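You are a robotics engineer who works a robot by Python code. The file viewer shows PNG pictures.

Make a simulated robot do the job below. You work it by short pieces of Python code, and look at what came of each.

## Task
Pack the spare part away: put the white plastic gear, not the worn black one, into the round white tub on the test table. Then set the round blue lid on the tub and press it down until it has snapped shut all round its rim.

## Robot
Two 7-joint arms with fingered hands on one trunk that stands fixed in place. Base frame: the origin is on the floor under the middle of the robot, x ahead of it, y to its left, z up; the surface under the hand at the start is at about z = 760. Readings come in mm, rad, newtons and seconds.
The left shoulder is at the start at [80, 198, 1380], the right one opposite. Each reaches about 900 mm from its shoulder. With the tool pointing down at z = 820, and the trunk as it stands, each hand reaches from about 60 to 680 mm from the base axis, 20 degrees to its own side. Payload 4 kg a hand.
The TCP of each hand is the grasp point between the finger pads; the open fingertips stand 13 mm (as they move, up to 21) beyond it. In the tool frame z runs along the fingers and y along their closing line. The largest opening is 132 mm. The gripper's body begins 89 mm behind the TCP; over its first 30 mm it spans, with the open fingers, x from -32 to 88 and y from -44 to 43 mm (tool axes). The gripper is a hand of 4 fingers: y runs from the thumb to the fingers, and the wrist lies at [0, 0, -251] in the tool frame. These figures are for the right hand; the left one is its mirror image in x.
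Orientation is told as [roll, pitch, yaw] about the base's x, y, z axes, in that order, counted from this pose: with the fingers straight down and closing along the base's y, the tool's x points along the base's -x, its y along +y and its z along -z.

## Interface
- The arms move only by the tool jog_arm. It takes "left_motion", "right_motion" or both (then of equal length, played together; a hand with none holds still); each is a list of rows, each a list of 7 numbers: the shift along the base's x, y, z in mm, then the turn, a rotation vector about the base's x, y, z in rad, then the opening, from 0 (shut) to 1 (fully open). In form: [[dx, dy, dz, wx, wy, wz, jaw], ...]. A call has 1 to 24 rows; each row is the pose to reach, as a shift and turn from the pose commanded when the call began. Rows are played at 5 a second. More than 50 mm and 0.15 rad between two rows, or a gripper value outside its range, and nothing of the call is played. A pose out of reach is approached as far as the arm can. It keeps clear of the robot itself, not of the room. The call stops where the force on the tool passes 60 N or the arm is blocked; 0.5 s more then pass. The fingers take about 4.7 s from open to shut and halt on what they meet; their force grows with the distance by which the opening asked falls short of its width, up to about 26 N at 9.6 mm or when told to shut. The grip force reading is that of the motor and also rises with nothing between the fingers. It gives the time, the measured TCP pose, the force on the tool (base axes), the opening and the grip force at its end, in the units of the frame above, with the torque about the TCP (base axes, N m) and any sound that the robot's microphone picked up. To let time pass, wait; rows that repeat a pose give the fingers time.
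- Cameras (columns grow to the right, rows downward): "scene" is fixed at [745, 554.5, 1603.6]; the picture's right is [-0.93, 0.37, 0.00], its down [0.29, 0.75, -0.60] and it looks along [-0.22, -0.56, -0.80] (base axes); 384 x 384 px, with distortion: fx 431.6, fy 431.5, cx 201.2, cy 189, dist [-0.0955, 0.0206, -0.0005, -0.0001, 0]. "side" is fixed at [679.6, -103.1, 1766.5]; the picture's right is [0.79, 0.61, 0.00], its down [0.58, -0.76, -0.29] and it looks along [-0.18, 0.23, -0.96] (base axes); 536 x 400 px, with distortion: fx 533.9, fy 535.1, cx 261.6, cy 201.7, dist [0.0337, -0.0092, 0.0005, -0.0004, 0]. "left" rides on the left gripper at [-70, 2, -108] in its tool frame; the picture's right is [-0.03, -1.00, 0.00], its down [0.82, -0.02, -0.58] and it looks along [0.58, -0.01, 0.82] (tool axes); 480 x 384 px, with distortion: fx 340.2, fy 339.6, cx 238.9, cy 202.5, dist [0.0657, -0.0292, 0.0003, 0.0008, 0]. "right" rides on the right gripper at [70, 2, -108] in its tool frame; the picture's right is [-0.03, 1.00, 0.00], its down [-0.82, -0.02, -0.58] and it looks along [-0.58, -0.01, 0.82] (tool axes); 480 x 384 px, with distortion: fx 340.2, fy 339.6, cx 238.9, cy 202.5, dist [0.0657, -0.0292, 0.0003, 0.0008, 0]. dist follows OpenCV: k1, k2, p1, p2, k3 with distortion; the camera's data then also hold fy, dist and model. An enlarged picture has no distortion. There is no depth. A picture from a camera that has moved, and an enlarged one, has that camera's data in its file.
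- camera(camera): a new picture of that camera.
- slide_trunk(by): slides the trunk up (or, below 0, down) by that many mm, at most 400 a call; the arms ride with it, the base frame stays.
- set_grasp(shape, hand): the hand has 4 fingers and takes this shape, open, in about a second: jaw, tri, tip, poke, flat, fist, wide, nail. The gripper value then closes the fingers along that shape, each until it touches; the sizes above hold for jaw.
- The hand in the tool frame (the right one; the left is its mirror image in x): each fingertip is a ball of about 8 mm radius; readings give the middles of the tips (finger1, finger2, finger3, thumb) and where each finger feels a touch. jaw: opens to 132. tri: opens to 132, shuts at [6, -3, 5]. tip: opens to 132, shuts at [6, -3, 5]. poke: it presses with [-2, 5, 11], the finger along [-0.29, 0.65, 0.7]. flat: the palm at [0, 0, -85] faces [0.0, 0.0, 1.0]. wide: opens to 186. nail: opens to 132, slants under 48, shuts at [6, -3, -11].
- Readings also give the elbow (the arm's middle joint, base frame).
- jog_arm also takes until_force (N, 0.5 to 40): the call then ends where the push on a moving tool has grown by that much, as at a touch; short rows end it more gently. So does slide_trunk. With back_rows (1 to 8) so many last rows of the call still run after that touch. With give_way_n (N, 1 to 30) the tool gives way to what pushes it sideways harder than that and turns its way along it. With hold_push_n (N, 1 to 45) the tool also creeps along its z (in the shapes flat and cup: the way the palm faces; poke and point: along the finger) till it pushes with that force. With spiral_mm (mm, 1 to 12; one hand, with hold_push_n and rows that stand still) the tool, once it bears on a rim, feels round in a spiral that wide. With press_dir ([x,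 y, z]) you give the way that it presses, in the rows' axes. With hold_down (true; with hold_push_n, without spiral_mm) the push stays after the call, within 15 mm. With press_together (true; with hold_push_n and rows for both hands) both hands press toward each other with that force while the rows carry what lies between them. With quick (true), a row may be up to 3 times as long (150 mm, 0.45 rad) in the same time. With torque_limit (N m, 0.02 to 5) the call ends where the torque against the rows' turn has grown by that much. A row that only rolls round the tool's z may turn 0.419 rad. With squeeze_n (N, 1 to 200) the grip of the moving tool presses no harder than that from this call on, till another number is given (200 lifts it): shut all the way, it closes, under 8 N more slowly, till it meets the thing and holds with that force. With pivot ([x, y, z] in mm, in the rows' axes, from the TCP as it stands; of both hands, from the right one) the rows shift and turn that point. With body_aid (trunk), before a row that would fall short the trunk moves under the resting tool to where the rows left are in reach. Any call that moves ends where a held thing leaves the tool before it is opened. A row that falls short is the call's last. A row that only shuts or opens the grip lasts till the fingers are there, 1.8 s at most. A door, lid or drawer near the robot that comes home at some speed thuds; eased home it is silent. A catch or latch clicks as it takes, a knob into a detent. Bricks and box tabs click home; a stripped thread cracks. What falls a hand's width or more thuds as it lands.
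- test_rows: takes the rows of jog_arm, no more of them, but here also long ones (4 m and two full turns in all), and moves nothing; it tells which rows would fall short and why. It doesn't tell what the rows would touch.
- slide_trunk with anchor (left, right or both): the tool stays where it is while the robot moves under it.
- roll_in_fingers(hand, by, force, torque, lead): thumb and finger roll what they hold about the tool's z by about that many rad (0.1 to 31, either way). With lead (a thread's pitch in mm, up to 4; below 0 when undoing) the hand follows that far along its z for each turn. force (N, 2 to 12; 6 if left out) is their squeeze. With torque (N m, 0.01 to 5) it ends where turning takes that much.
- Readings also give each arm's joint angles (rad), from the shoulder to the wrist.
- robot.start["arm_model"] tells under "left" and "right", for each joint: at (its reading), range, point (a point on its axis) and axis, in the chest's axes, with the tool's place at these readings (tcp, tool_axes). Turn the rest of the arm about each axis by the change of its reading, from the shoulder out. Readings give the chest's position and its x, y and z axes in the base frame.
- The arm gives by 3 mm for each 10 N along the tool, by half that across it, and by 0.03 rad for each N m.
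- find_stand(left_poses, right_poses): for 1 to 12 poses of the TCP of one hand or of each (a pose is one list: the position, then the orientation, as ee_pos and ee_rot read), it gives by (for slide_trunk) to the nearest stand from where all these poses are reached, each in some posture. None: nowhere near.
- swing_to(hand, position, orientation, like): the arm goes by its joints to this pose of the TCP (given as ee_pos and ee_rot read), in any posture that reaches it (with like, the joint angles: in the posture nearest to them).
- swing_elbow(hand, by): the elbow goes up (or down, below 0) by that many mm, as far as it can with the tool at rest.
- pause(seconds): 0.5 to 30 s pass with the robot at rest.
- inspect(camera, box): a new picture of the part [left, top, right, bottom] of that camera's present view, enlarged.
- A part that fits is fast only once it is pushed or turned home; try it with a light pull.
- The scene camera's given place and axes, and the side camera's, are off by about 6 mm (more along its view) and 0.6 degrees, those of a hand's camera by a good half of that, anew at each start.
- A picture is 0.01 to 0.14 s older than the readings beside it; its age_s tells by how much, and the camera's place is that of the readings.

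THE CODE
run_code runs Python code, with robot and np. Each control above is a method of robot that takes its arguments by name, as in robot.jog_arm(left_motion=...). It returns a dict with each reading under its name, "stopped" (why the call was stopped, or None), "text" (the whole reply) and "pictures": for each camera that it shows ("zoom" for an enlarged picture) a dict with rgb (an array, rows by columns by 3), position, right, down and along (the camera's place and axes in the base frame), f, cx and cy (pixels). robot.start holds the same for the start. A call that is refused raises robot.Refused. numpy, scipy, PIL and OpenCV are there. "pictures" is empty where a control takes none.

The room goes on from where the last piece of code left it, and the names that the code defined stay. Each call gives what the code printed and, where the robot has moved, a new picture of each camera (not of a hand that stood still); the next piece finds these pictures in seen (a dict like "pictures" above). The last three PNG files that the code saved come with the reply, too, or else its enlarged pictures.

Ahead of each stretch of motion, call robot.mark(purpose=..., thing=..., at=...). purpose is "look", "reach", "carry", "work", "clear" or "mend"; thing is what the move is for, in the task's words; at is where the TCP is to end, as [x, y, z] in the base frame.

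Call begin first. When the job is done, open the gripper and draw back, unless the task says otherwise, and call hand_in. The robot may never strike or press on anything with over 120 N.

Request:
begin()

```text
The code runs in /workdir/runs/start0.
time_s: 0.0
left_ee_pos: [356.4, 155.9, 1017.3]
left_ee_rot: [0.0, -0.001, -0.001]
left_force: [-0.3, 0.0, 0.4]
left_torque: [0.01, 0.0, 0.01]
left_gripper_width: 131.7
left_grip_force: 0.0
left_shape: jaw
left_fingertips: [[-18.2, 74.3, 4.7], [18.3, 74.2, 4.9], [19.2, -74.0, 5.6], [-18.4, -74.3, 4.5]]
left_joint angles: [-0.15, -0.993, 1.614, 1.388, 1.998, 2.693, -2.564]
left_elbow: [69.3, 198.4, 1172.3]
right_ee_pos: [360.0, -143.5, 1038.6]
right_ee_rot: [-0.001, -0.001, 0.0]
right_force: [-0.7, 0.4, 0.3]
right_torque: [0.01, 0.01, -0.03]
right_gripper_width: 131.8
right_grip_force: 0.0
right_shape: jaw
right_fingertips: [[17.9, 73.8, 4.8], [-18.0, 74.6, 4.8], [-18.2, -74.0, 5.8], [17.8, -74.2, 4.2]]
right_joint angles: [-0.188, -0.958, 1.66, 1.36, 1.847, 2.861, 0.464]
right_elbow: [80.4, -196.4, 1177.1]
trunk travel left (down, up): [-789.0, 51.0]
chest position: [1.5, -0.6, 1379.4]
chest axes: [[1.0, -0.0002, -0.0008], [0.0002, 1.0, 0.0], [0.0008, 0.0, 1.0]]
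at 0 s; pictures: scene, right, left, side
```

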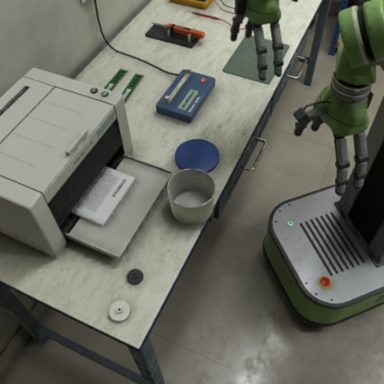

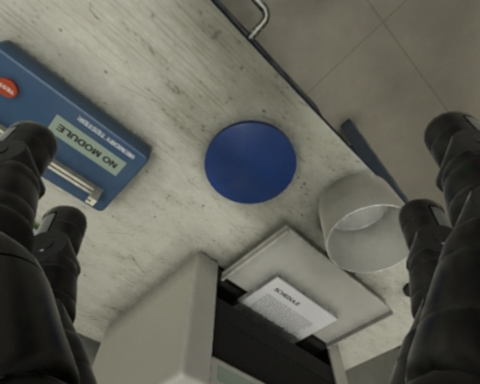

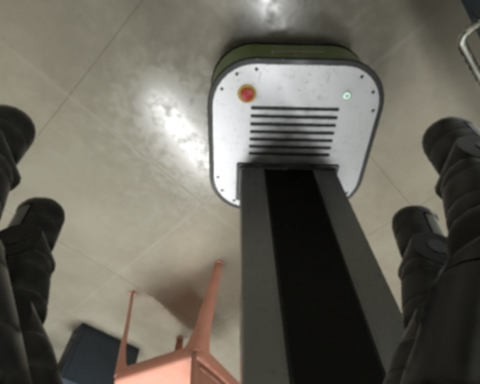

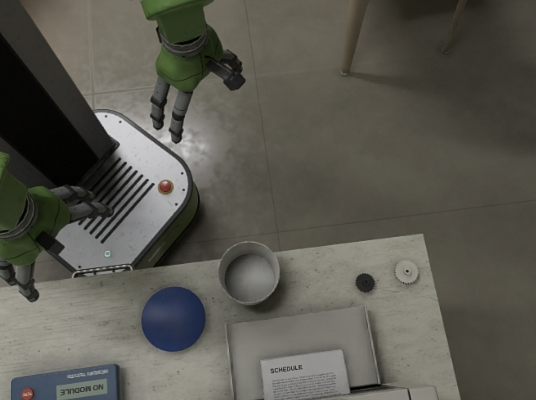

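```python
import numpy as np, cv2
from PIL import Image
S=robot.start
print(S.keys())
for k,p in S['pictures'].items():
    print(k,{a:(b if a!='rgb' else b.shape) for a,b in p.items()})
print(S['arm_model'])
z1=robot.inspect(camera='side',box=[130,220,300,370])
z2=robot.inspect(camera='side',box=[340,235,440,315])
z3=robot.inspect(camera='scene',box=[145,130,245,230])
print({a:(b if a!='rgb' else b.shape) for a,b in z1['pictures']['zoom'].items()})
```

```text
dict_keys(['stopped', 'text', 'time_s', 'left_ee_pos', 'left_ee_rot', 'left_force', 'left_torque', 'left_gripper_width', 'left_grip_force', 'left_shape', 'left_fingertips', 'left_joint angles', 'left_elbow', 'right_ee_pos', 'right_ee_rot', 'right_force', 'right_torque', 'right_gripper_width', 'right_grip_force', 'right_shape', 'right_fingertips', 'right_joint angles', 'right_elbow', 'trunk travel left (down, up)', 'chest position', 'chest axes', 'pictures', 'arm_model'])
scene {'position': array([ 745. ,  554.5, 1603.6]), 'right': array([-0.9307,  0.3657,  0.    ]), 'down': array([ 0.2928,  0.7451, -0.5993]), 'along': array([-0.2192, -0.5577, -0.8006]), 'f': 431.6, 'cx': 201.2, 'cy': 189.0, 'fy': 431.5, 'dist': array([-0.0955,  0.0206, -0.0005, -0.0001,  0.    ]), 'model': 'radial', 'age_s': 0.032, 'rgb': (384, 384, 3)}
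right {'position': array([ 291.1, -143.8, 1147.3]), 'right': array([ 2.610e-02,  9.997e-01, -3.000e-04]), 'down': array([ 0.8169, -0.0212,  0.5765]), 'along': array([ 0.5763, -0.0153, -0.8172]), 'f': 340.2, 'cx': 238.9, 'cy': 202.5, 'fy': 339.6, 'dist': array([ 0.0657, -0.0292,  0.0003,  0.0008,  0.    ]), 'model': 'radial', 'age_s': 0.025, 'rgb': (384, 480, 3)}
left {'position': array([ 425.6,  157.9, 1126. ]), 'right': array([ 0.024 , -0.9997,  0.001 ]), 'down': array([-0.8163, -0.019 ,  0.5774]), 'along': array([-0.5772, -0.0147, -0.8165]), 'f': 340.2, 'cx': 238.9, 'cy': 202.5, 'fy': 339.6, 'dist': array([ 0.0657, -0.0292,  0.0003,  0.0008,  0.    ]), 'model': 'radial', 'age_s': 0.045, 'rgb': (384, 480, 3)}
side {'position': array([ 679.6, -103.1, 1766.5]), 'right': array([0.7935, 0.6086, 0.    ]), 'down': array([ 0.5824, -0.7593, -0.2903]), 'along': array([-0.1767,  0.2304, -0.9569]), 'f': 533.9, 'cx': 261.6, 'cy': 201.7, 'fy': 535.1, 'dist': array([ 0.0337, -0.0092,  0.0005, -0.0004,  0.    ]), 'model': 'radial', 'age_s': 0.034, 'rgb': (400, 536, 3)}
{'left': {'at': [-0.14957, -0.99257, 1.61478, 1.38806, 1.99893, 2.69287, -2.56406], 'range': [[-1.8675, 1.8675], [-1.15192, 2.16421], [-0.45379, 1.65806], [0.03491, 2.56563], [-2.86234, 2.86234], [-2.86234, 2.86234], [-3.00197, 3.00197]], 'point': [[78.8, 197.5, 100.3], [78.9, 197.5, 0.2], [-60.1, 218.5, -91.7], [65.7, 199.5, -207.1], [168.3, 184.1, -198.1], [353.9, 156.1, -109.6], [353.9, 156.1, -179.6]], 'axis': [[-0.0008, 0.0, 1.0], [-0.149, -0.9888, -0.0001], [-0.149, -0.9888, -0.0001], [-0.149, -0.9888, -0.0001], [-0.8946, 0.1348, -0.4261], [-0.7258, 0.4729, 0.4996], [-0.0008, 0.0, 1.0]], 'slides': [False, False, False, False, False, False, False], 'tcp': [354.1, 156.1, -361.0], 'tool_axes': [[-1.0, 0.0001, -0.0008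], [0.0001, 1.0, 0.0], [0.0008, 0.0, -1.0]]}, 'right': {'at': [-0.1885, -0.95801, 1.65998, 1.35909, 1.84691, 2.8599, 0.46496], 'range': [[-1.8675, 1.8675], [-1.15192, 2.16421], [-0.45379, 1.65806], [0.03491, 2.56563], [-2.86234, 2.86234], [-2.86234, 2.86234], [-3.00197, 3.00197]], 'point': [[78.8, -197.6, 100.2], [78.9, -197.6, 0.2], [-56.0, -223.3, -96.5], [77.7, -197.8, -201.4], [178.9, -178.5, -187.1], [358.6, -144.2, -89.2], [358.8, -144.2, -159.2]], 'axis': [[0.0008, 0.0, -1.0], [0.1874, -0.9823, 0.0001], [0.1874, -0.9823, 0.0001], [0.1874, -0.9823, 0.0001], [0.8662, 0.1653, 0.4716], [0.775, 0.3881, -0.4988], [0.0017, 0.0001, -1.0]], 'slides': [False, False, False, False, False, False, False], 'tcp': [359.1, -144.1, -340.6], 'tool_axes': [[-1.0, 0.0002, -0.0017], [0.0002, 1.0, 0.0001], [0.0017, 0.0001, -1.0]]}}
{'position': array([ 679.6, -103.1, 1766.5]), 'right': array([0.7935, 0.6086, 0.    ]), 'down': array([ 0.5824, -0.7593, -0.2903]), 'along': array([-0.1767,  0.2304, -0.9569]), 'f': 1416.4, 'cx': 391.1, 'cy': -48.3, 'age_s': 0.034, 'rgb': (396, 536, 3)}
at 0 s; pictures: 002_zoom.png, 003_zoom.png, 004_zoom.png
```

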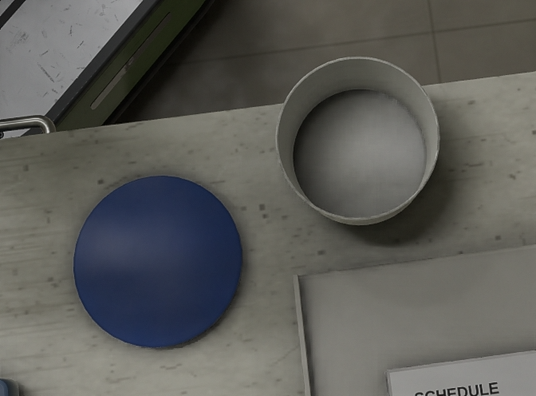

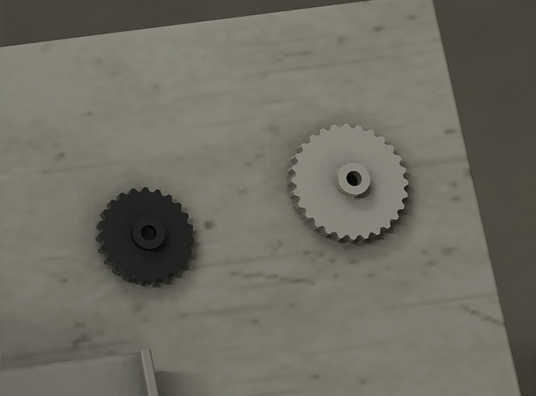

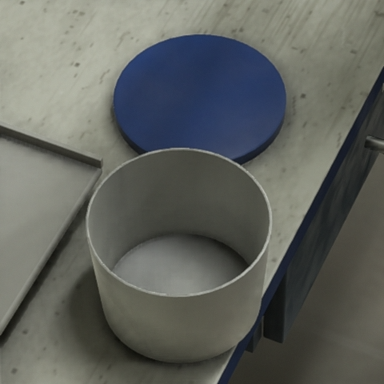

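```python
Z={}
def zoom(cam,box,name):
    r=robot.inspect(camera=cam,box=box); p=r['pictures']['zoom']; Z[name]=p
    return p
def save(p,name,s=2):
    im=Image.fromarray(np.asarray(p['rgb'] if isinstance(p,dict) else p).astype(np.uint8)); im=im.resize((int(im.width*s),int(im.height*s)),Image.BICUBIC); im.save(name+'.png')
def ray(p,u,v):
    f=p['f'];fy=p.get('fy',f)
    if 'dist' in p and p['dist'] is not None:
        K=np.array([[f,0,p['cx']],[0,fy,p['cy']],[0,0,1]])
        x,y=cv2.undistortPoints(np.array([[[u,v]]],float),K,np.array(p['dist'],float))[0,0]
    else: x,y=(u-p['cx'])/f,(v-p['cy'])/fy
    d=x*np.array(p['right'])+y*np.array(p['down'])+np.array(p['along'])
    return np.array(p['position'],float),d/np.linalg.norm(d)
def onz(p,u,v,z):
    o,d=ray(p,u,v); return o+d*(z-o[2])/d[2]
def proj(p,X):
    X=np.atleast_2d(X)-np.array(p['position'])
    x=X@p['right']/(X@p['along']); y=X@p['down']/(X@p['along'])
    if 'dist' in p and p['dist'] is not None:
        k1,k2,p1,p2,k3=p['dist']; r2=x*x+y*y; g=1+k1*r2+k2*r2*r2+k3*r2**3
        x,y=x*g+2*p1*x*y+p2*(r2+2*x*x), y*g+p1*(r2+2*y*y)+2*p2*x*y
    return np.c_[x*p['f']+p['cx'],y*p.get('fy',p['f'])+p['cy']]
def tri(*obs):
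    A=np.zeros((3,3));b=np.zeros(3);R=[]
    for p,u,v in obs:
        o,d=ray(p,u,v);M=np.eye(3)-np.outer(d,d);A+=M;b+=M@o;R.append((M,o))
    X=np.linalg.solve(A,b); return X,[round(float(np.linalg.norm(M@(X-o))),1) for M,o in R]
np.set_printoptions(precision=3,suppress=True)
save(zoom('scene',[95,263,159,327],'sc_gear'),'a',2)
save(zoom('right',[190,105,310,215],'r_lid'),'b',2)
save(zoom('right',[300,160,430,285],'r_tub'),'c',2)
zoom('side',[130,280,220,358],'s_lid');zoom('side',[205,235,295,313],'s_tub');zoom('side',[345,240,435,307],'s_gear')
zoom('scene',[165,124,229,188],'sc_lid');zoom('scene',[159,163,223,227],'sc_tub')
for k in Z: print(k,Z[k]['rgb'].shape,Z[k]['f'])
```

```text
sc_gear (384, 384, 3) 2511.4
r_lid (384, 480, 3) 1190.6
r_tub (384, 480, 3) 1048.8
s_lid (396, 536, 3) 2725.5
s_tub (396, 536, 3) 2719.8
s_gear (396, 536, 3) 3164.8
sc_lid (384, 384, 3) 2579.8
sc_tub (384, 384, 3) 2583.4
at 0 s; pictures: a.png, b.png, c.png
```

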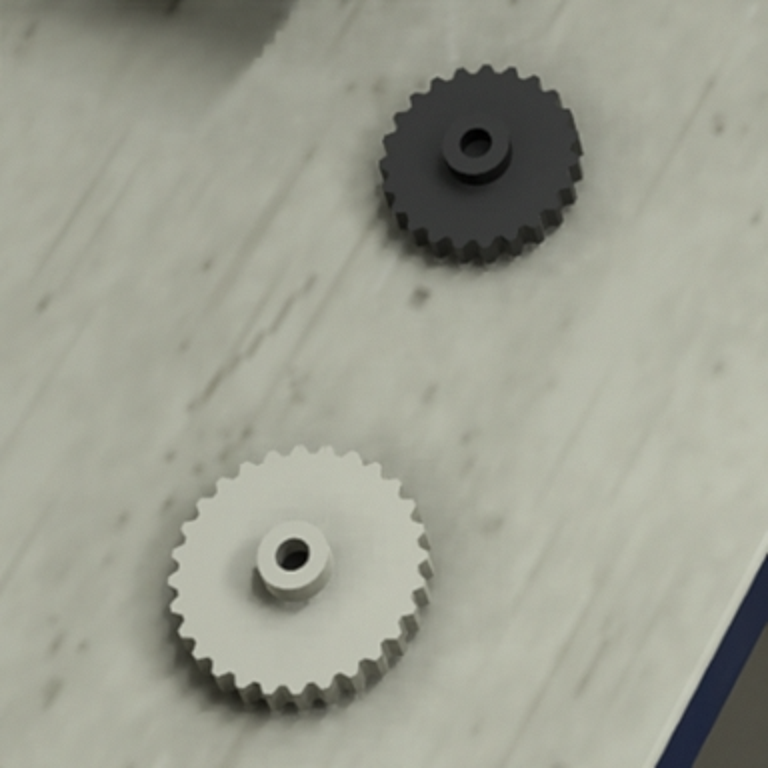

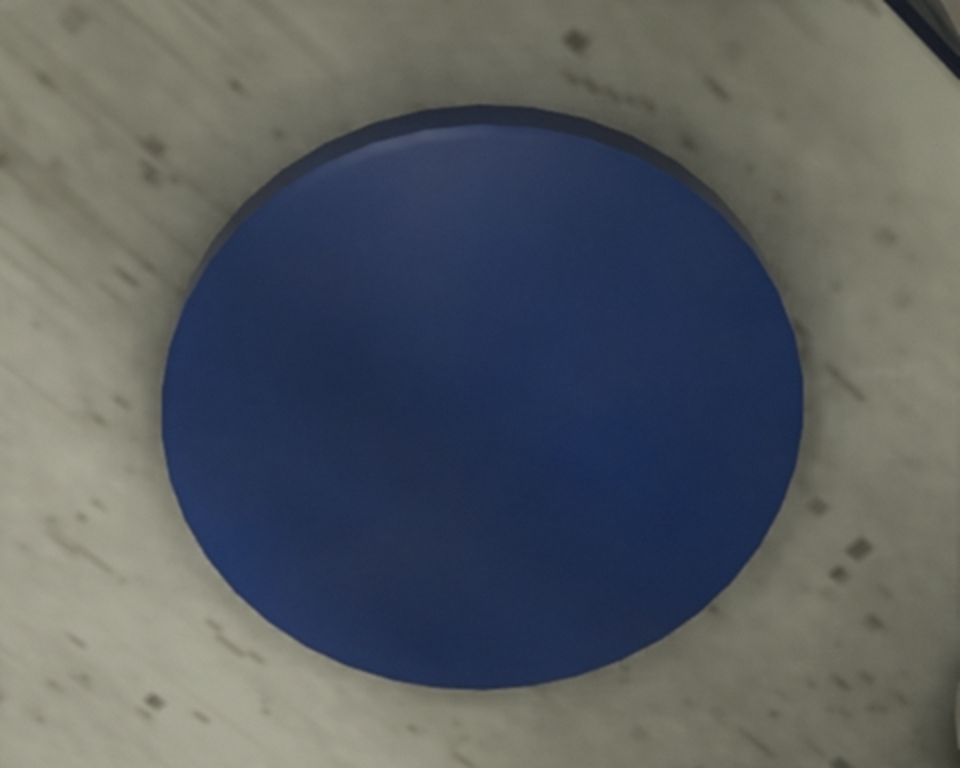

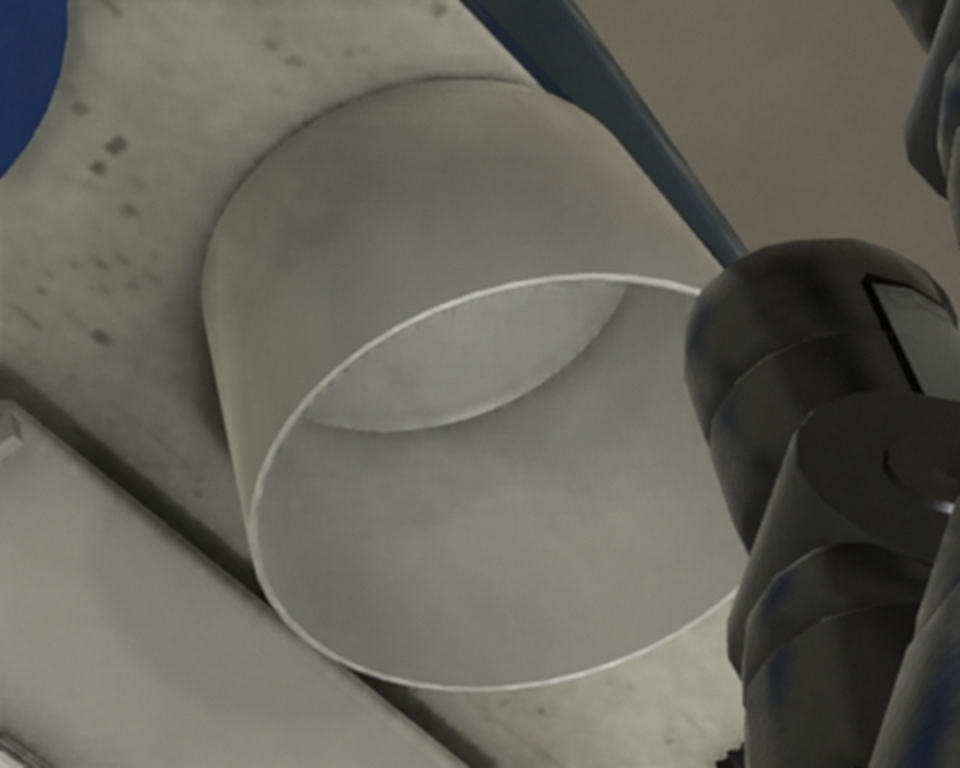

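```python
save(np.hstack([Z['sc_lid']['rgb'],Z['sc_tub']['rgb']]),'a',2)
save(Z['s_lid'],'b',2);save(Z['s_tub'],'c',2)
```

```text
at 0 s; pictures: a.png, b.png, c.png
```

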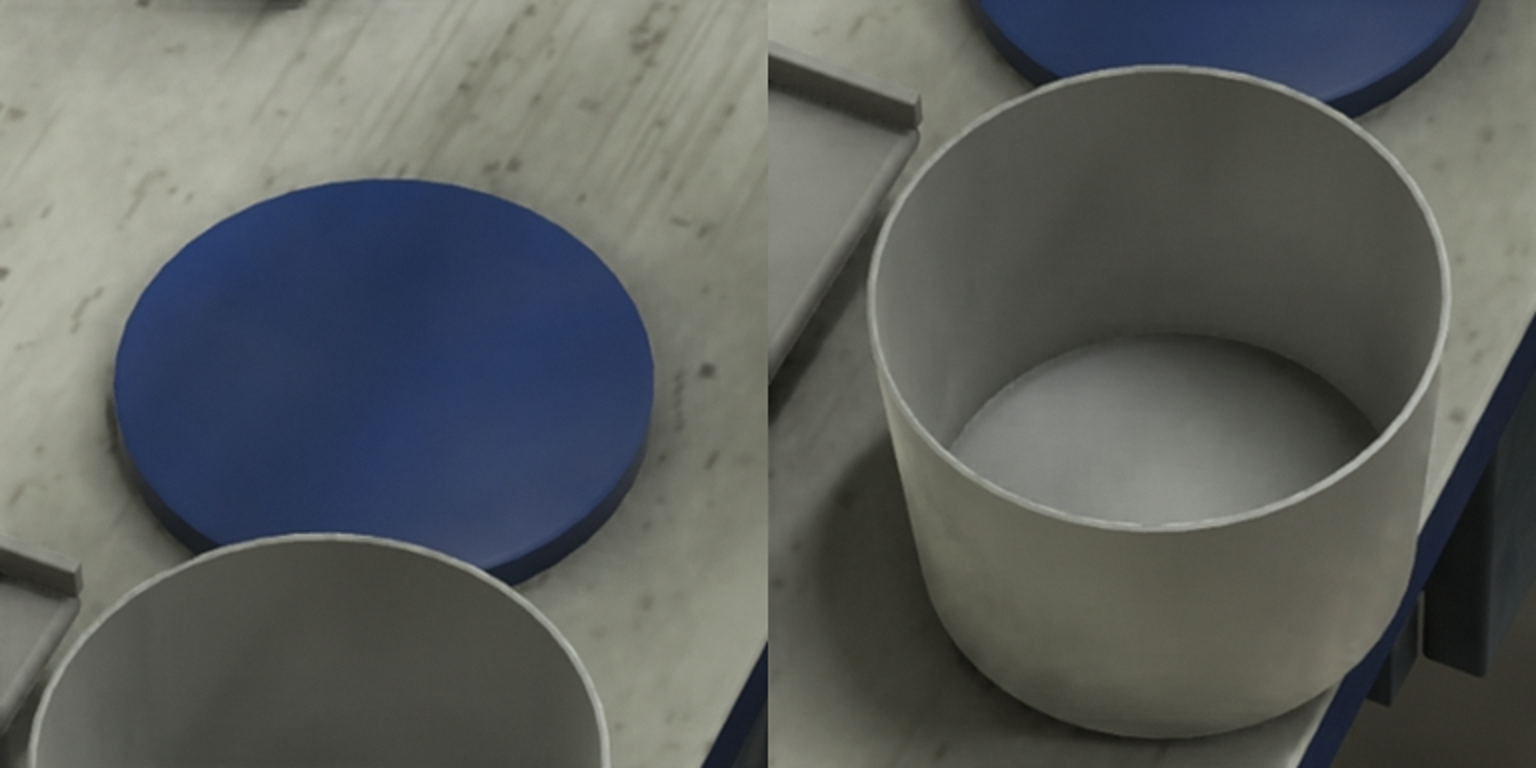

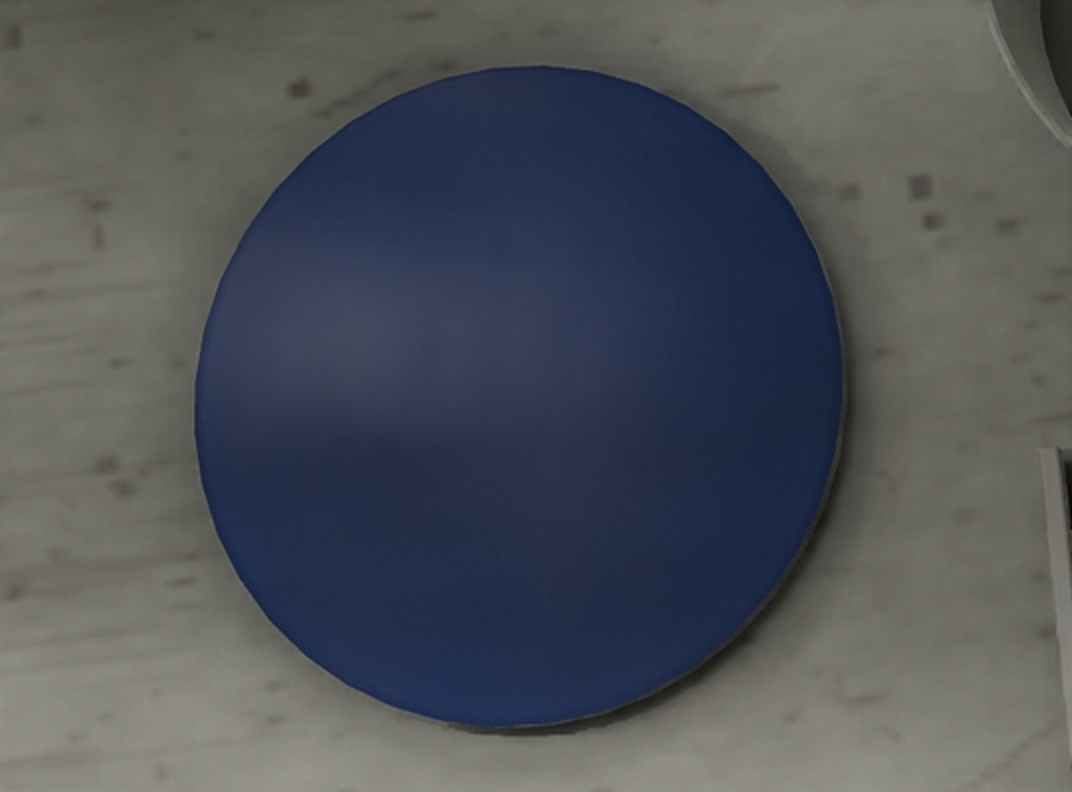

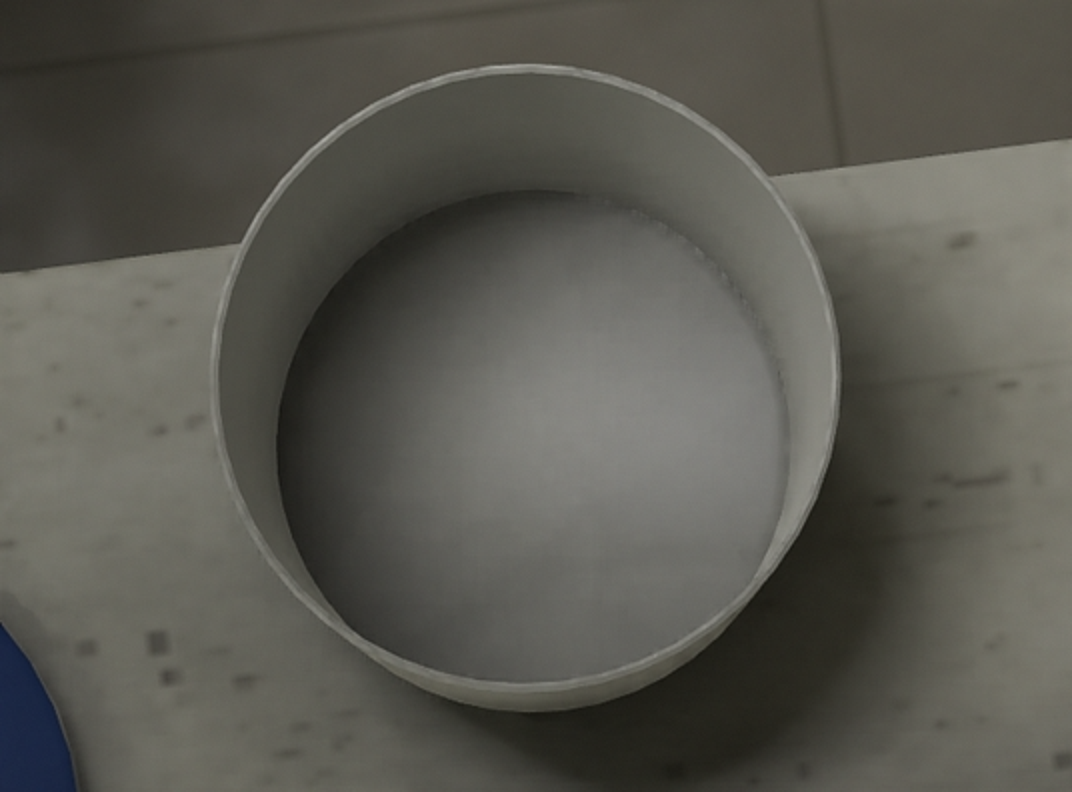

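```python
from scipy.optimize import least_squares
from scipy.ndimage import map_coordinates, gaussian_filter
h=lambda L:np.array(L,float)/2-0.25
obs={'lid':{'s_lid':h([(535,66),(195,415),(843,370),(510,726)]),'sc_lid':h([(385,179),(115,380),(654,375),(560,540),(200,531)]),'r_lid':h([(480,125),(162,410),(803,400),(480,689)])},
'rim':{'s_tub':h([(530,64),(210,385),(841,370),(525,692)]),'sc_tub':h([(1160-768,65),(868-768,295),(1451-768,290),(1155-768,532)]),'r_tub':h([(590,273),(250,530),(480,691)])}}
def cfit(o,x0):
    def res(x):
        r=[]
        for k,P in o.items():
            for u,v in P:
                X=onz(Z[k],u,v,x[2]); r.append(np.hypot(X[0]-x[0],X[1]-x[1])-x[3])
        return r
    s=least_squares(res,x0);return s.x,s.fun
for n,x0 in [('lid',[490,-130,770,60]),('rim',[530,30,850,55])]:
    print(n,cfit(obs[n],x0))
def circ2(P):
    P=np.array(P)[:,:2];A=np.c_[2*P,np.ones(len(P))];s=np.linalg.lstsq(A,(P**2).sum(1),rcond=None)[0];return np.r_[s[:2],np.sqrt(s[2]+s[:2]@s[:2])]
for n,zs in [('lid',[765,772]),('rim',[840,850])]:
    for z in zs:
        print(n,z,{k:circ2([onz(Z[k],u,v,z) for u,v in P]) for k,P in obs[n].items()})
p2=z2['pictures']['zoom']
print('white',tri((p2,353.5,178),(Z['sc_gear'],292/2,554/2)))
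print('black',tri((p2,148.5,232),(Z['sc_gear'],476/2,142/2)))
save(Z['s_gear'],'a',2)
save(zoom('side',[200,270,460,400],'s_tray'),'b',2)
save(zoom('scene',[40,130,240,330],'sc_tray'),'c',2)
```

```text
lid (array([ 495.846, -133.392,  772.681,   57.861]), array([-7.569, -2.506,  3.664,  7.774, -1.197, -9.299,  8.802,  7.817,
       -4.594, -5.215,  1.015, -2.67 ,  3.98 ]))
rim (array([562.845,   8.402, 843.229,  54.152]), array([-6.212, -2.584,  2.809,  5.777, -0.46 , -9.443,  8.631,  1.314,
       -3.245,  1.911,  1.502]))
lid 765 {'s_lid': array([ 502.039, -137.515,   58.28 ]), 'sc_lid': array([ 485.51 , -134.569,   58.244]), 'r_lid': array([ 504.724, -135.098,   58.392])}
lid 772 {'s_lid': array([ 503.28 , -137.274,   57.872]), 'sc_lid': array([ 487.676, -128.817,   57.758]), 'r_lid': array([ 500.812, -135.257,   57.323])}
rim 840 {'s_tub': array([568.386,   5.756,  54.023]), 'sc_tub': array([553.926,  10.203,  54.037]), 'r_tub': array([568.131,   7.489,  53.801])}
rim 850 {'s_tub': array([569.586,   4.581,  53.44 ]), 'sc_tub': array([556.429,  17.331,  53.329]), 'r_tub': array([559.116,   2.566,  52.05 ])}
white (array([787.759, 195.472, 771.451]), [6.3, 6.3])
black (array([737.565, 132.188, 769.462]), [6.8, 6.8])
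at 0 s; pictures: a.png, b.png, c.png
```

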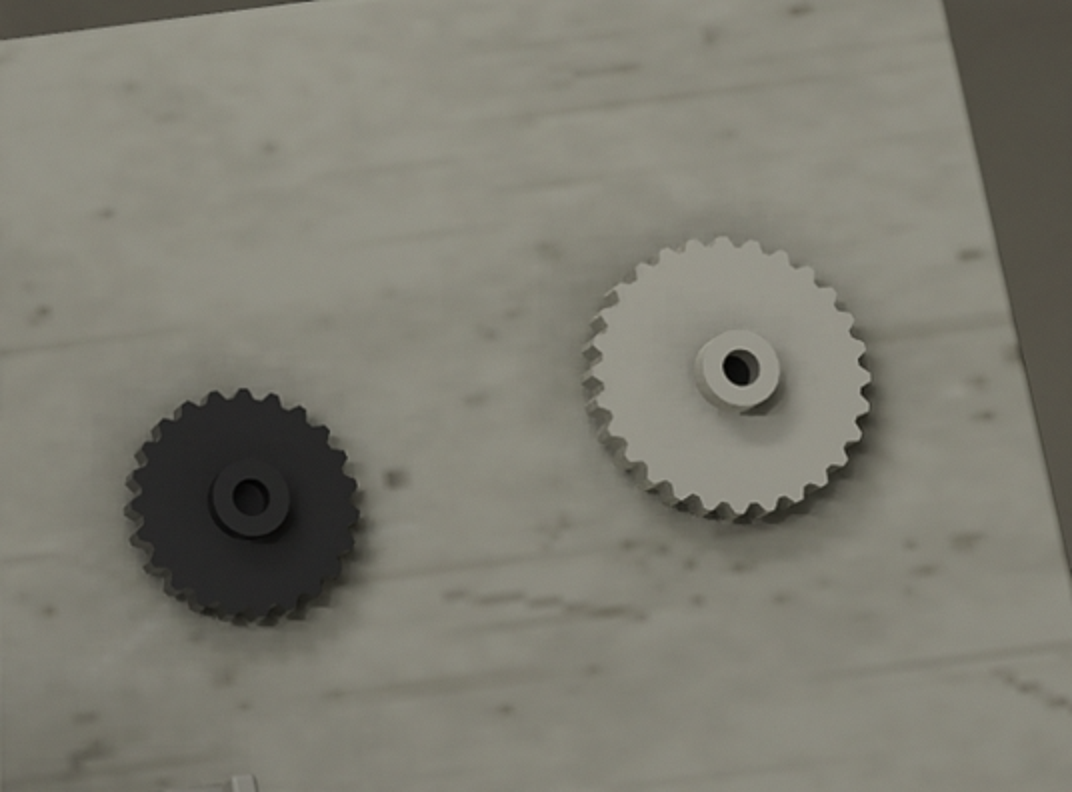

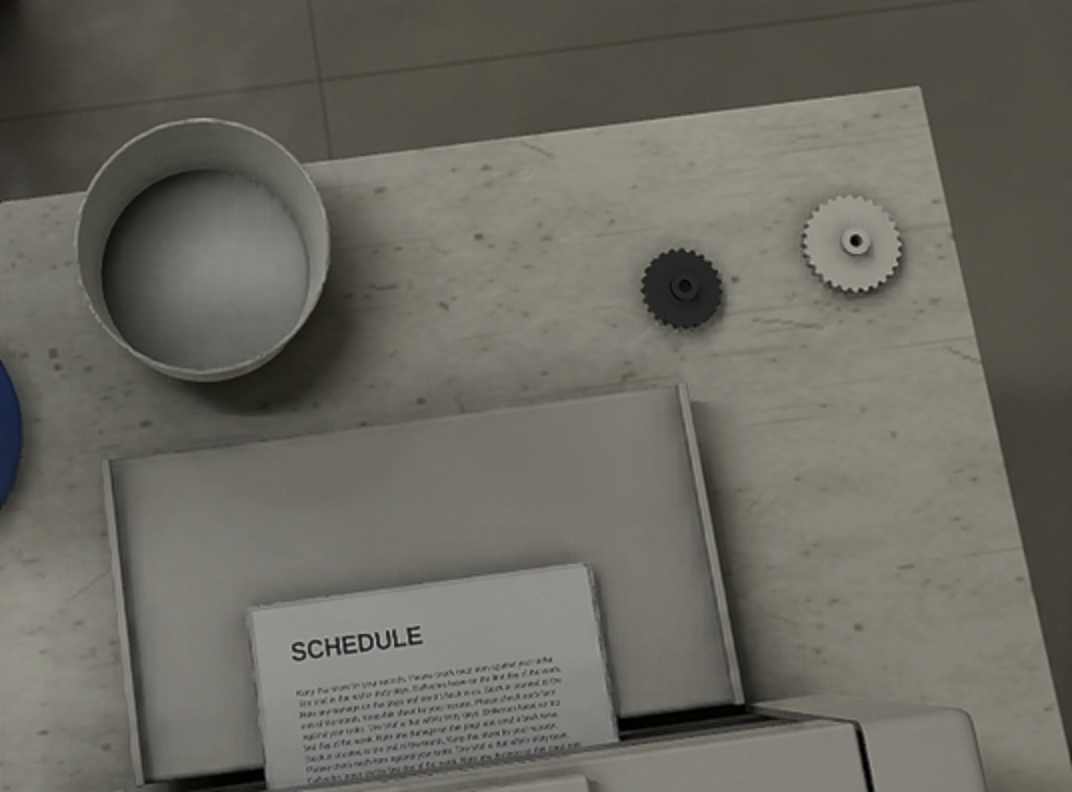

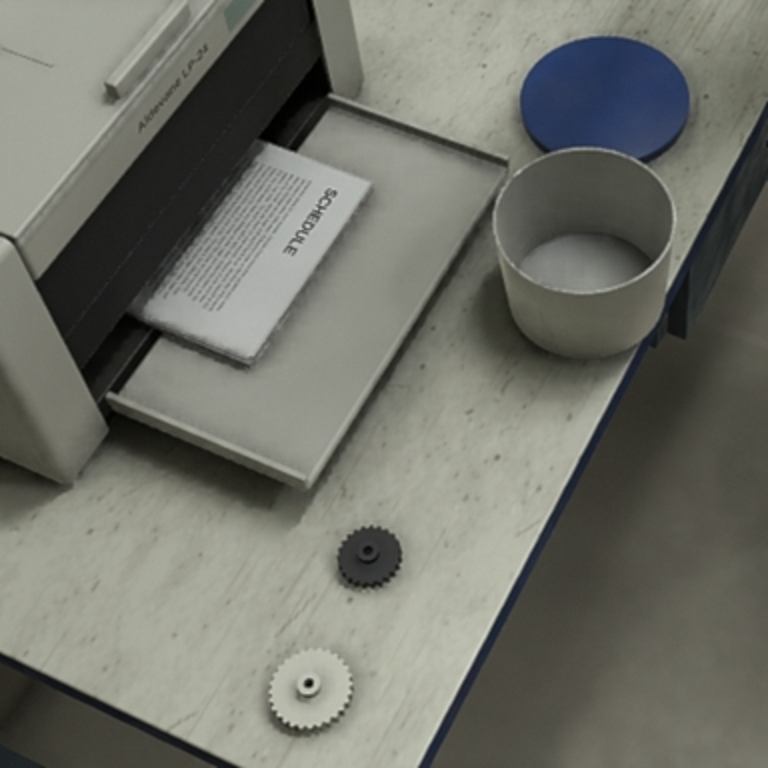

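```python
from scipy.spatial.transform import Rotation as Rot
sp=S['pictures']['side']
for n,(u,v) in {'corner':(423,234),'edge':(0,287),'edge2':(458,399)}.items(): print(n,onz(sp,u,v,760))
print('tray',tri((Z['s_tray'],682/2,385/2),(Z['sc_tray'],307/2,476/2)),tri((Z['s_tray'],106/2,461/2),(Z['sc_tray'],507/2,160/2)))
print('gear',circ2([onz(Z['s_gear'],u,v,768) for u,v in h([(722,237),(871,378),(742,516),(592,372)])]))
for pitch in [0,-0.2,-0.3,-0.35,-0.4,-0.5,-0.6,-0.7,-0.8]:
    for yaw in [0]:
        try:
            r=robot.find_stand(left_poses=[[792,195,770,0,pitch,yaw]]); print(pitch,yaw,r['text'])
        except Exception as e: print(pitch,e)
```

```text
corner [780.352 277.251 760.   ]
edge [ 207.741 -288.854  760.   ]
edge2 [988.004  62.546 760.   ]
tray (array([758.189,  89.543, 795.71 ]), [7.9, 7.9]) (array([579.585, -87.106, 791.423]), [8.1, 8.1])
gear [794.121 193.96   22.163]
0 0 by: None
-0.2 0 by: None
-0.3 0 by: None
-0.35 0 by: None
-0.4 0 by: -400.0
-0.5 0 by: -400.0
-0.6 0 by: -400.0
-0.7 0 by: -400.0
-0.8 0 by: -400.0
at 0 s; pictures: scene, side
```

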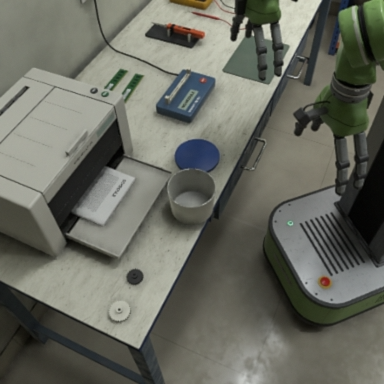

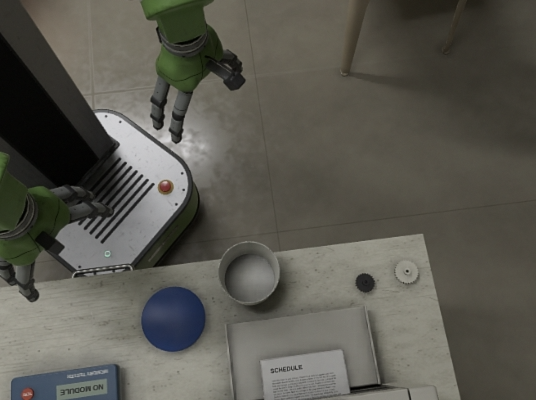

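```python
AM=S['arm_model']
R0=np.diag([-1.,1,-1])
def Rof(rpy): return Rot.from_euler('xyz',rpy).as_matrix()@R0
def rpyof(R): return Rot.from_matrix(R@R0.T).as_euler('xyz')
def fk(hand,q,cz):
    m=AM[hand];R=np.eye(3);t=np.zeros(3);pts=[]
    for i in range(7):
        a=np.array(m['axis'][i]);a=a/np.linalg.norm(a);p=np.array(m['point'][i])
        pts.append(R@p+t)
        Ri=Rot.from_rotvec(a*(q[i]-m['at'][i])).as_matrix()
        t=R@(p-Ri@p)+t;R=R@Ri
    c=np.array([1.5,-0.6,cz])
    return R@np.array(m['tcp'])+t+c,R@np.array(m['tool_axes']).T,np.array(pts)+c
def ik(hand,P,R,cz,q0,w=0.01):
    rg=np.array(AM[hand]['range']);q0=np.clip(q0,rg[:,0]+1e-3,rg[:,1]-1e-3)
    def res(q):
        p,Rr,_=fk(hand,q,cz);return np.r_[p-P,200*Rot.from_matrix(Rr@R.T).as_rotvec(),w*(q-q0)]
    s=least_squares(res,q0,bounds=(rg[:,0],rg[:,1]));return s.x,np.linalg.norm(s.fun[:6])
qL=np.array(S['left_joint angles']);qR=np.array(S['right_joint angles'])
for hnd in AM:
    P=np.array(AM[hnd]['point']);print(np.linalg.norm(np.diff(P,axis=0),axis=1),np.linalg.norm(P[5]-P[3]))
for cz in [1180,1130,1080,1030,980]:
    for pitch in [-0.25,-0.3,-0.35,-0.4,-0.45,-0.5,-0.6]:
        q,e=ik('left',np.array([793,195,770.]),Rof([0,pitch,0]),cz,qL)
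        print(cz,pitch,q,round(e,1),fk('left',q,cz)[2][3])
```

```text
[100.1   167.951 171.767 104.139 207.518  70.   ] 307.3256416246454
[100.    167.957 171.843 104.012 207.492  70.   ] 307.19148751226817
1180 -0.25 [-0.003  1.308 -0.211  0.329  2.772  1.316 -1.936] 16.5 [ 408.489  195.868 1092.082]
1180 -0.3 [-0.003  1.303 -0.211  0.329  2.784  1.28  -1.924] 9.3 [ 408.046  195.85  1090.452]
1180 -0.35 [-0.003  1.297 -0.211  0.329  2.796  1.244 -1.912] 2.2 [ 407.559  195.83  1088.689]
1180 -0.4 [-0.003  1.046  0.062  0.409  2.77   1.319 -1.937] 0.0 [ 392.192  195.861 1053.513]
1180 -0.45 [-0.003  0.903  0.2    0.466  2.77   1.32  -1.938] 0.0 [ 378.475  195.887 1032.731]
1180 -0.5 [-0.003  0.798  0.291  0.511  2.777  1.298 -1.93 ] 0.0 [ 366.298  195.909 1017.283]
1180 -0.6 [-0.004  0.637  0.413  0.586  2.803  1.219 -1.903] 0.0 [344.116 195.95  993.16 ]
1130 -0.25 [-0.003  1.387 -0.211  0.328  2.725  1.447 -1.984] 9.1 [ 414.443  195.852 1068.377]
1130 -0.3 [-0.003  1.383 -0.211  0.328  2.737  1.415 -1.971] 1.6 [ 414.196  195.832 1067.055]
1130 -0.35 [-0.003  1.106  0.095  0.414  2.703  1.505 -2.005] 0.0 [ 400.253  195.859 1028.167]
1130 -0.4 [-0.003  0.962  0.237  0.471  2.7    1.51  -2.007] 0.0 [ 387.816  195.88  1006.931]
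1130 -0.45 [-0.003  0.854  0.334  0.517  2.707  1.492 -2.   ] 0.0 [376.37  195.898 990.774]
1130 -0.5 [-0.003  0.764  0.409  0.559  2.719  1.461 -1.989] 0.0 [365.438 195.916 977.126]
1130 -0.6 [-0.004  0.614  0.517  0.632  2.75   1.376 -1.957] 0.0 [344.6   195.951 954.215]
1080 -0.25 [-0.003  1.466 -0.211  0.328  2.677  1.57  -2.031] 4.4 [ 418.269  195.843 1044.826]
1080 -0.3 [-0.003  1.256  0.028  0.386  2.649  1.64  -2.06 ] 0.0 [ 411.422  195.847 1015.442]
1080 -0.35 [-0.003  1.079  0.212  0.45   2.637  1.668 -2.071] 0.0 [399.917 195.864 989.517]
1080 -0.4 [-0.003  0.959  0.327  0.5    2.64   1.661 -2.068] 0.0 [389.262 195.879 971.319]
1080 -0.45 [-0.003  0.86   0.414  0.544  2.649  1.638 -2.059] 0.0 [378.953 195.893 956.227]
1080 -0.5 [-0.003  0.775  0.484  0.585  2.663  1.604 -2.045] 0.0 [368.858 195.908 942.978]
1080 -0.6 [-0.004  0.627  0.589  0.659  2.697  1.517 -2.01 ] 0.0 [349.143 195.938 919.999]
1030 -0.25 [-0.003  1.544 -0.211  0.328  2.631  1.682 -2.078] 2.3 [ 419.997  195.841 1021.213]
1030 -0.3 [-0.003  1.27   0.102  0.404  2.587  1.782 -2.122] 0.0 [412.596 195.847 982.833]
1030 -0.35 [-0.003  1.115  0.263  0.461  2.579  1.799 -2.13 ] 0.0 [403.004 195.858 959.668]
1030 -0.4 [-0.003  1.     0.372  0.509  2.583  1.789 -2.125] 0.0 [393.59  195.869 942.041]
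1030 -0.45 [-0.003  0.904  0.458  0.553  2.593  1.766 -2.115] 0.0 [384.251 195.88  927.011]
1030 -0.5 [-0.003  0.819  0.528  0.594  2.608  1.733 -2.1  ] 0.0 [374.955 195.891 913.589]
1030 -0.6 [-0.004  0.671  0.637  0.669  2.644  1.648 -2.063] 0.0 [356.46  195.916 889.919]
980 -0.25 [-0.003  1.621 -0.211  0.328  2.586  1.783 -2.122] 2.7 [419.683 195.845 997.348]
980 -0.3 [-0.003  1.354  0.098  0.398  2.538  1.884 -2.17 ] 0.0 [415.465 195.842 960.224]
980 -0.35 [-0.003  1.195  0.267  0.455  2.527  1.906 -2.181] 0.0 [407.516 195.848 936.291]
980 -0.4 [-0.003  1.078  0.382  0.503  2.53   1.9   -2.178] 0.0 [399.312 195.854 918.132]
980 -0.45 [-0.003  0.98   0.471  0.546  2.54   1.879 -2.168] 0.0 [390.982 195.861 902.588]
980 -0.5 [-0.003  0.893  0.545  0.587  2.555  1.849 -2.153] 0.0 [382.56  195.869 888.638]
980 -0.6 [-0.004  0.741  0.661  0.664  2.592  1.768 -2.115] 0.0 [365.507 195.887 863.838]
at 0 s; pictures: none, as the robot has not moved
```

```python
save(zoom('scene',[280,85,384,205],'sc_lh'),'a',2)
save(zoom('side',[120,30,280,150],'s_lh'),'b',2)
save(zoom('side',[0,170,180,310],'s_rh'),'c',2)
```

```text
at 0 s; pictures: a.png, b.png, c.png
```

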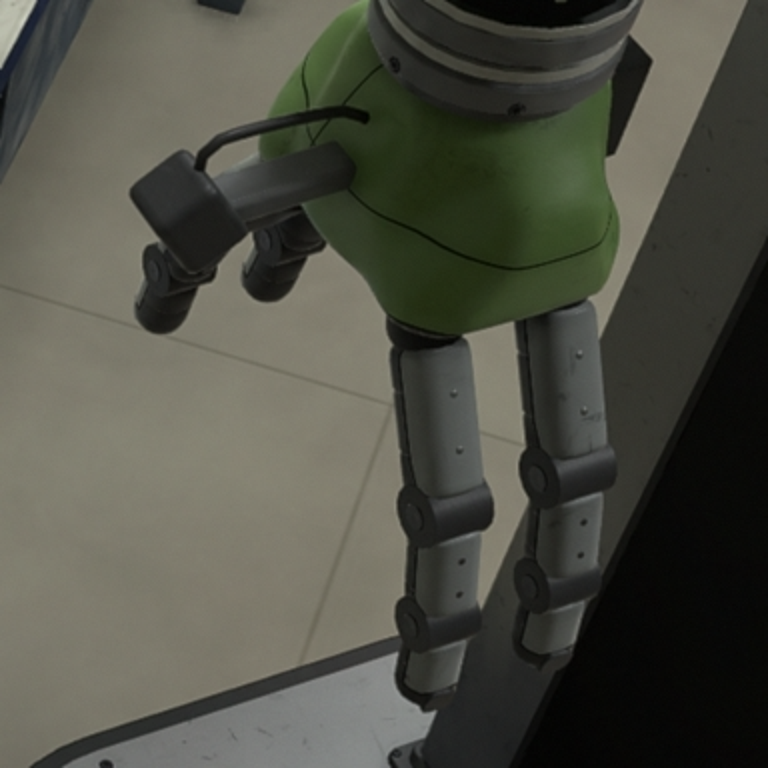

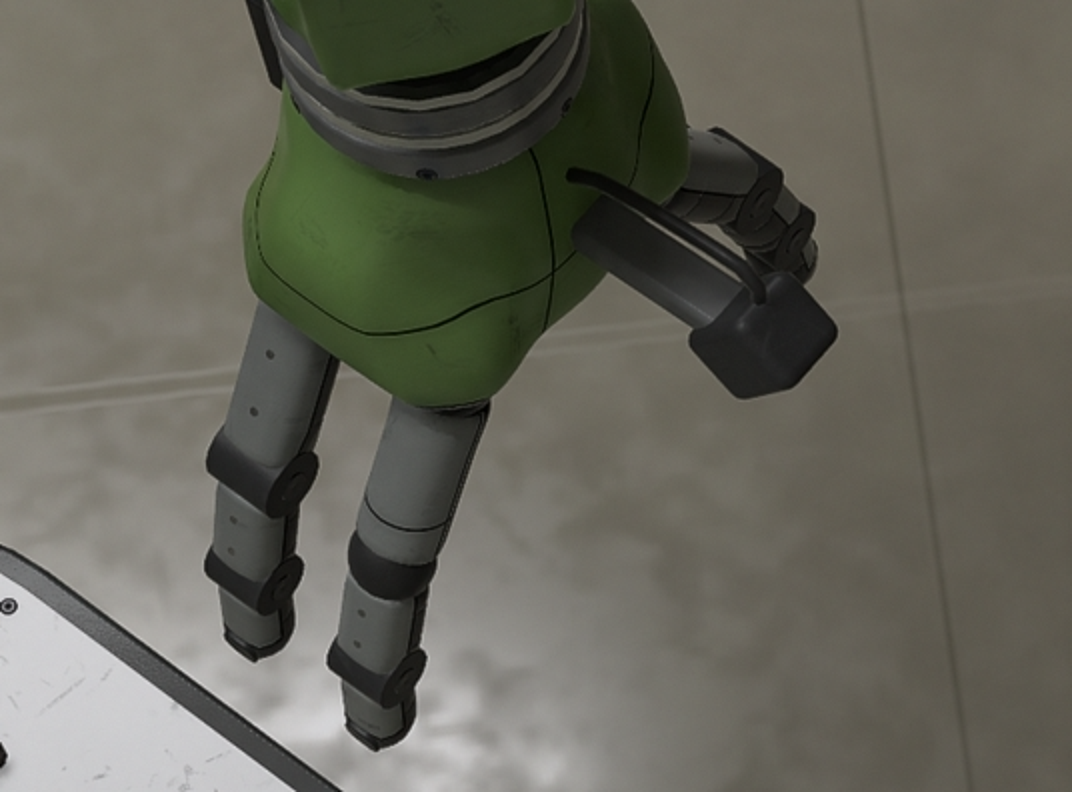

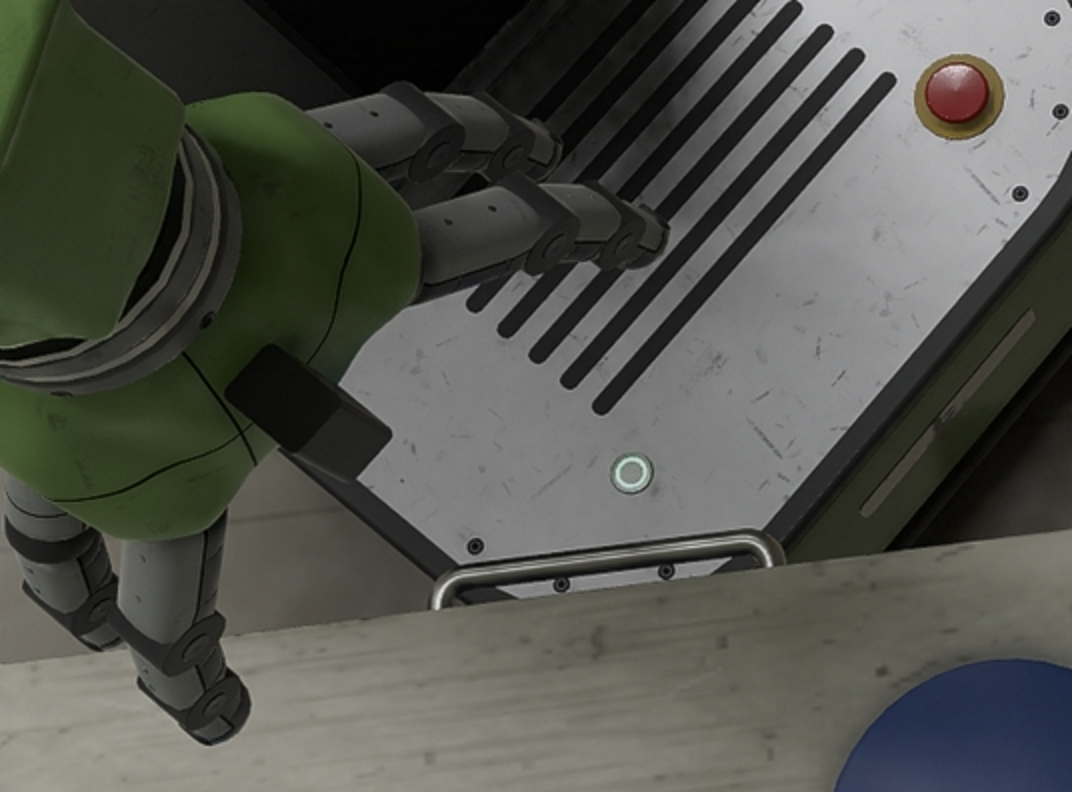

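```python
def onx(p,u,v,x):
    o,d=ray(p,u,v); return o+d*(x-o[0])/d[0]
Lp=np.array(S['left_ee_pos']);Rp=np.array(S['right_ee_pos'])
for nm,k,P,pts in [('L f1','sc_lh',Lp,[(420,325,18),(414,515,28),(407,627,27),(425,678,18)]),('L th','s_lh',Lp,[(445,400,18),(392,565,18),(403,679,27),(377,716,18)]),('L f3','s_lh',Lp,[(295,484,-8),(282,587,-9),(260,626,-18)]),('R f2','s_rh',Rp,[(415,255,18),(556,247,28),(624,245,27),(638,236,18)]),('R f3','s_rh',Rp,[(175,535,18),(193,652,28),(215,703,27),(215,709,18)])]:
    print(nm,[onx(Z[k],u/2,v/2,P[0]+dx)-P for u,v,dx in pts])
# gear and lid thickness
a=onz(Z['sc_gear'],290/2,698/2,768);print(a)
for t in [6,7,8,9,10]: print(t,proj(Z['sc_gear'],a-[0,0,t])*2)
a=onz(Z['r_lid'],480/2,125/2,769)
for t in [7,8,9,10,11]: print(t,proj(Z['r_lid'],a-[0,0,t])*2)
save(Z['sc_gear']['rgb'][210:370,70:230],'a',6)
print('tub floor',circ2([onz(Z['s_tub'],u,v,762) for u,v in h([(530,190),(277,455),(790,440),(330,606)])]))
```

```text
L f1 [array([ 18.   ,  42.277, 102.515]), array([28.   , 72.05 , 67.054]), array([27.   , 82.835, 33.681]), array([18.   , 87.174, 12.587])]
L th [array([ 18.   , -33.603,  79.625]), array([ 18.   , -59.367,  43.167]), array([ 27.   , -72.157,  17.507]), array([ 18.   , -76.52 ,  -7.739])]
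L f3 [array([ -8.   , -59.543,  50.826]), array([ -9.   , -71.66 ,  18.248]), array([-18.   , -75.924,  -6.894])]
R f2 [array([18.   , 35.554, 77.545]), array([28.   , 56.79 , 45.605]), array([27.   , 68.081, 13.154]), array([ 18.   ,  72.969, -11.804])]
R f3 [array([ 18.   , -42.62 ,  72.685]), array([ 28.   , -62.432,  46.613]), array([ 27.   , -72.589,  15.078]), array([ 18.   , -77.49 ,  -9.323])]
[788.387 219.052 768.   ]
6 [[295.82  710.821]]
7 [[296.724 712.873]]
8 [[297.626 714.921]]
9 [[298.526 716.965]]
10 [[299.425 719.005]]
7 [[478.915 109.043]]
8 [[478.762 106.801]]
9 [[478.611 104.568]]
10 [[478.46  102.345]]
11 [[478.31 100.13]]
tub floor [568.225   5.429  47.516]
at 0 s; pictures: a.png
```

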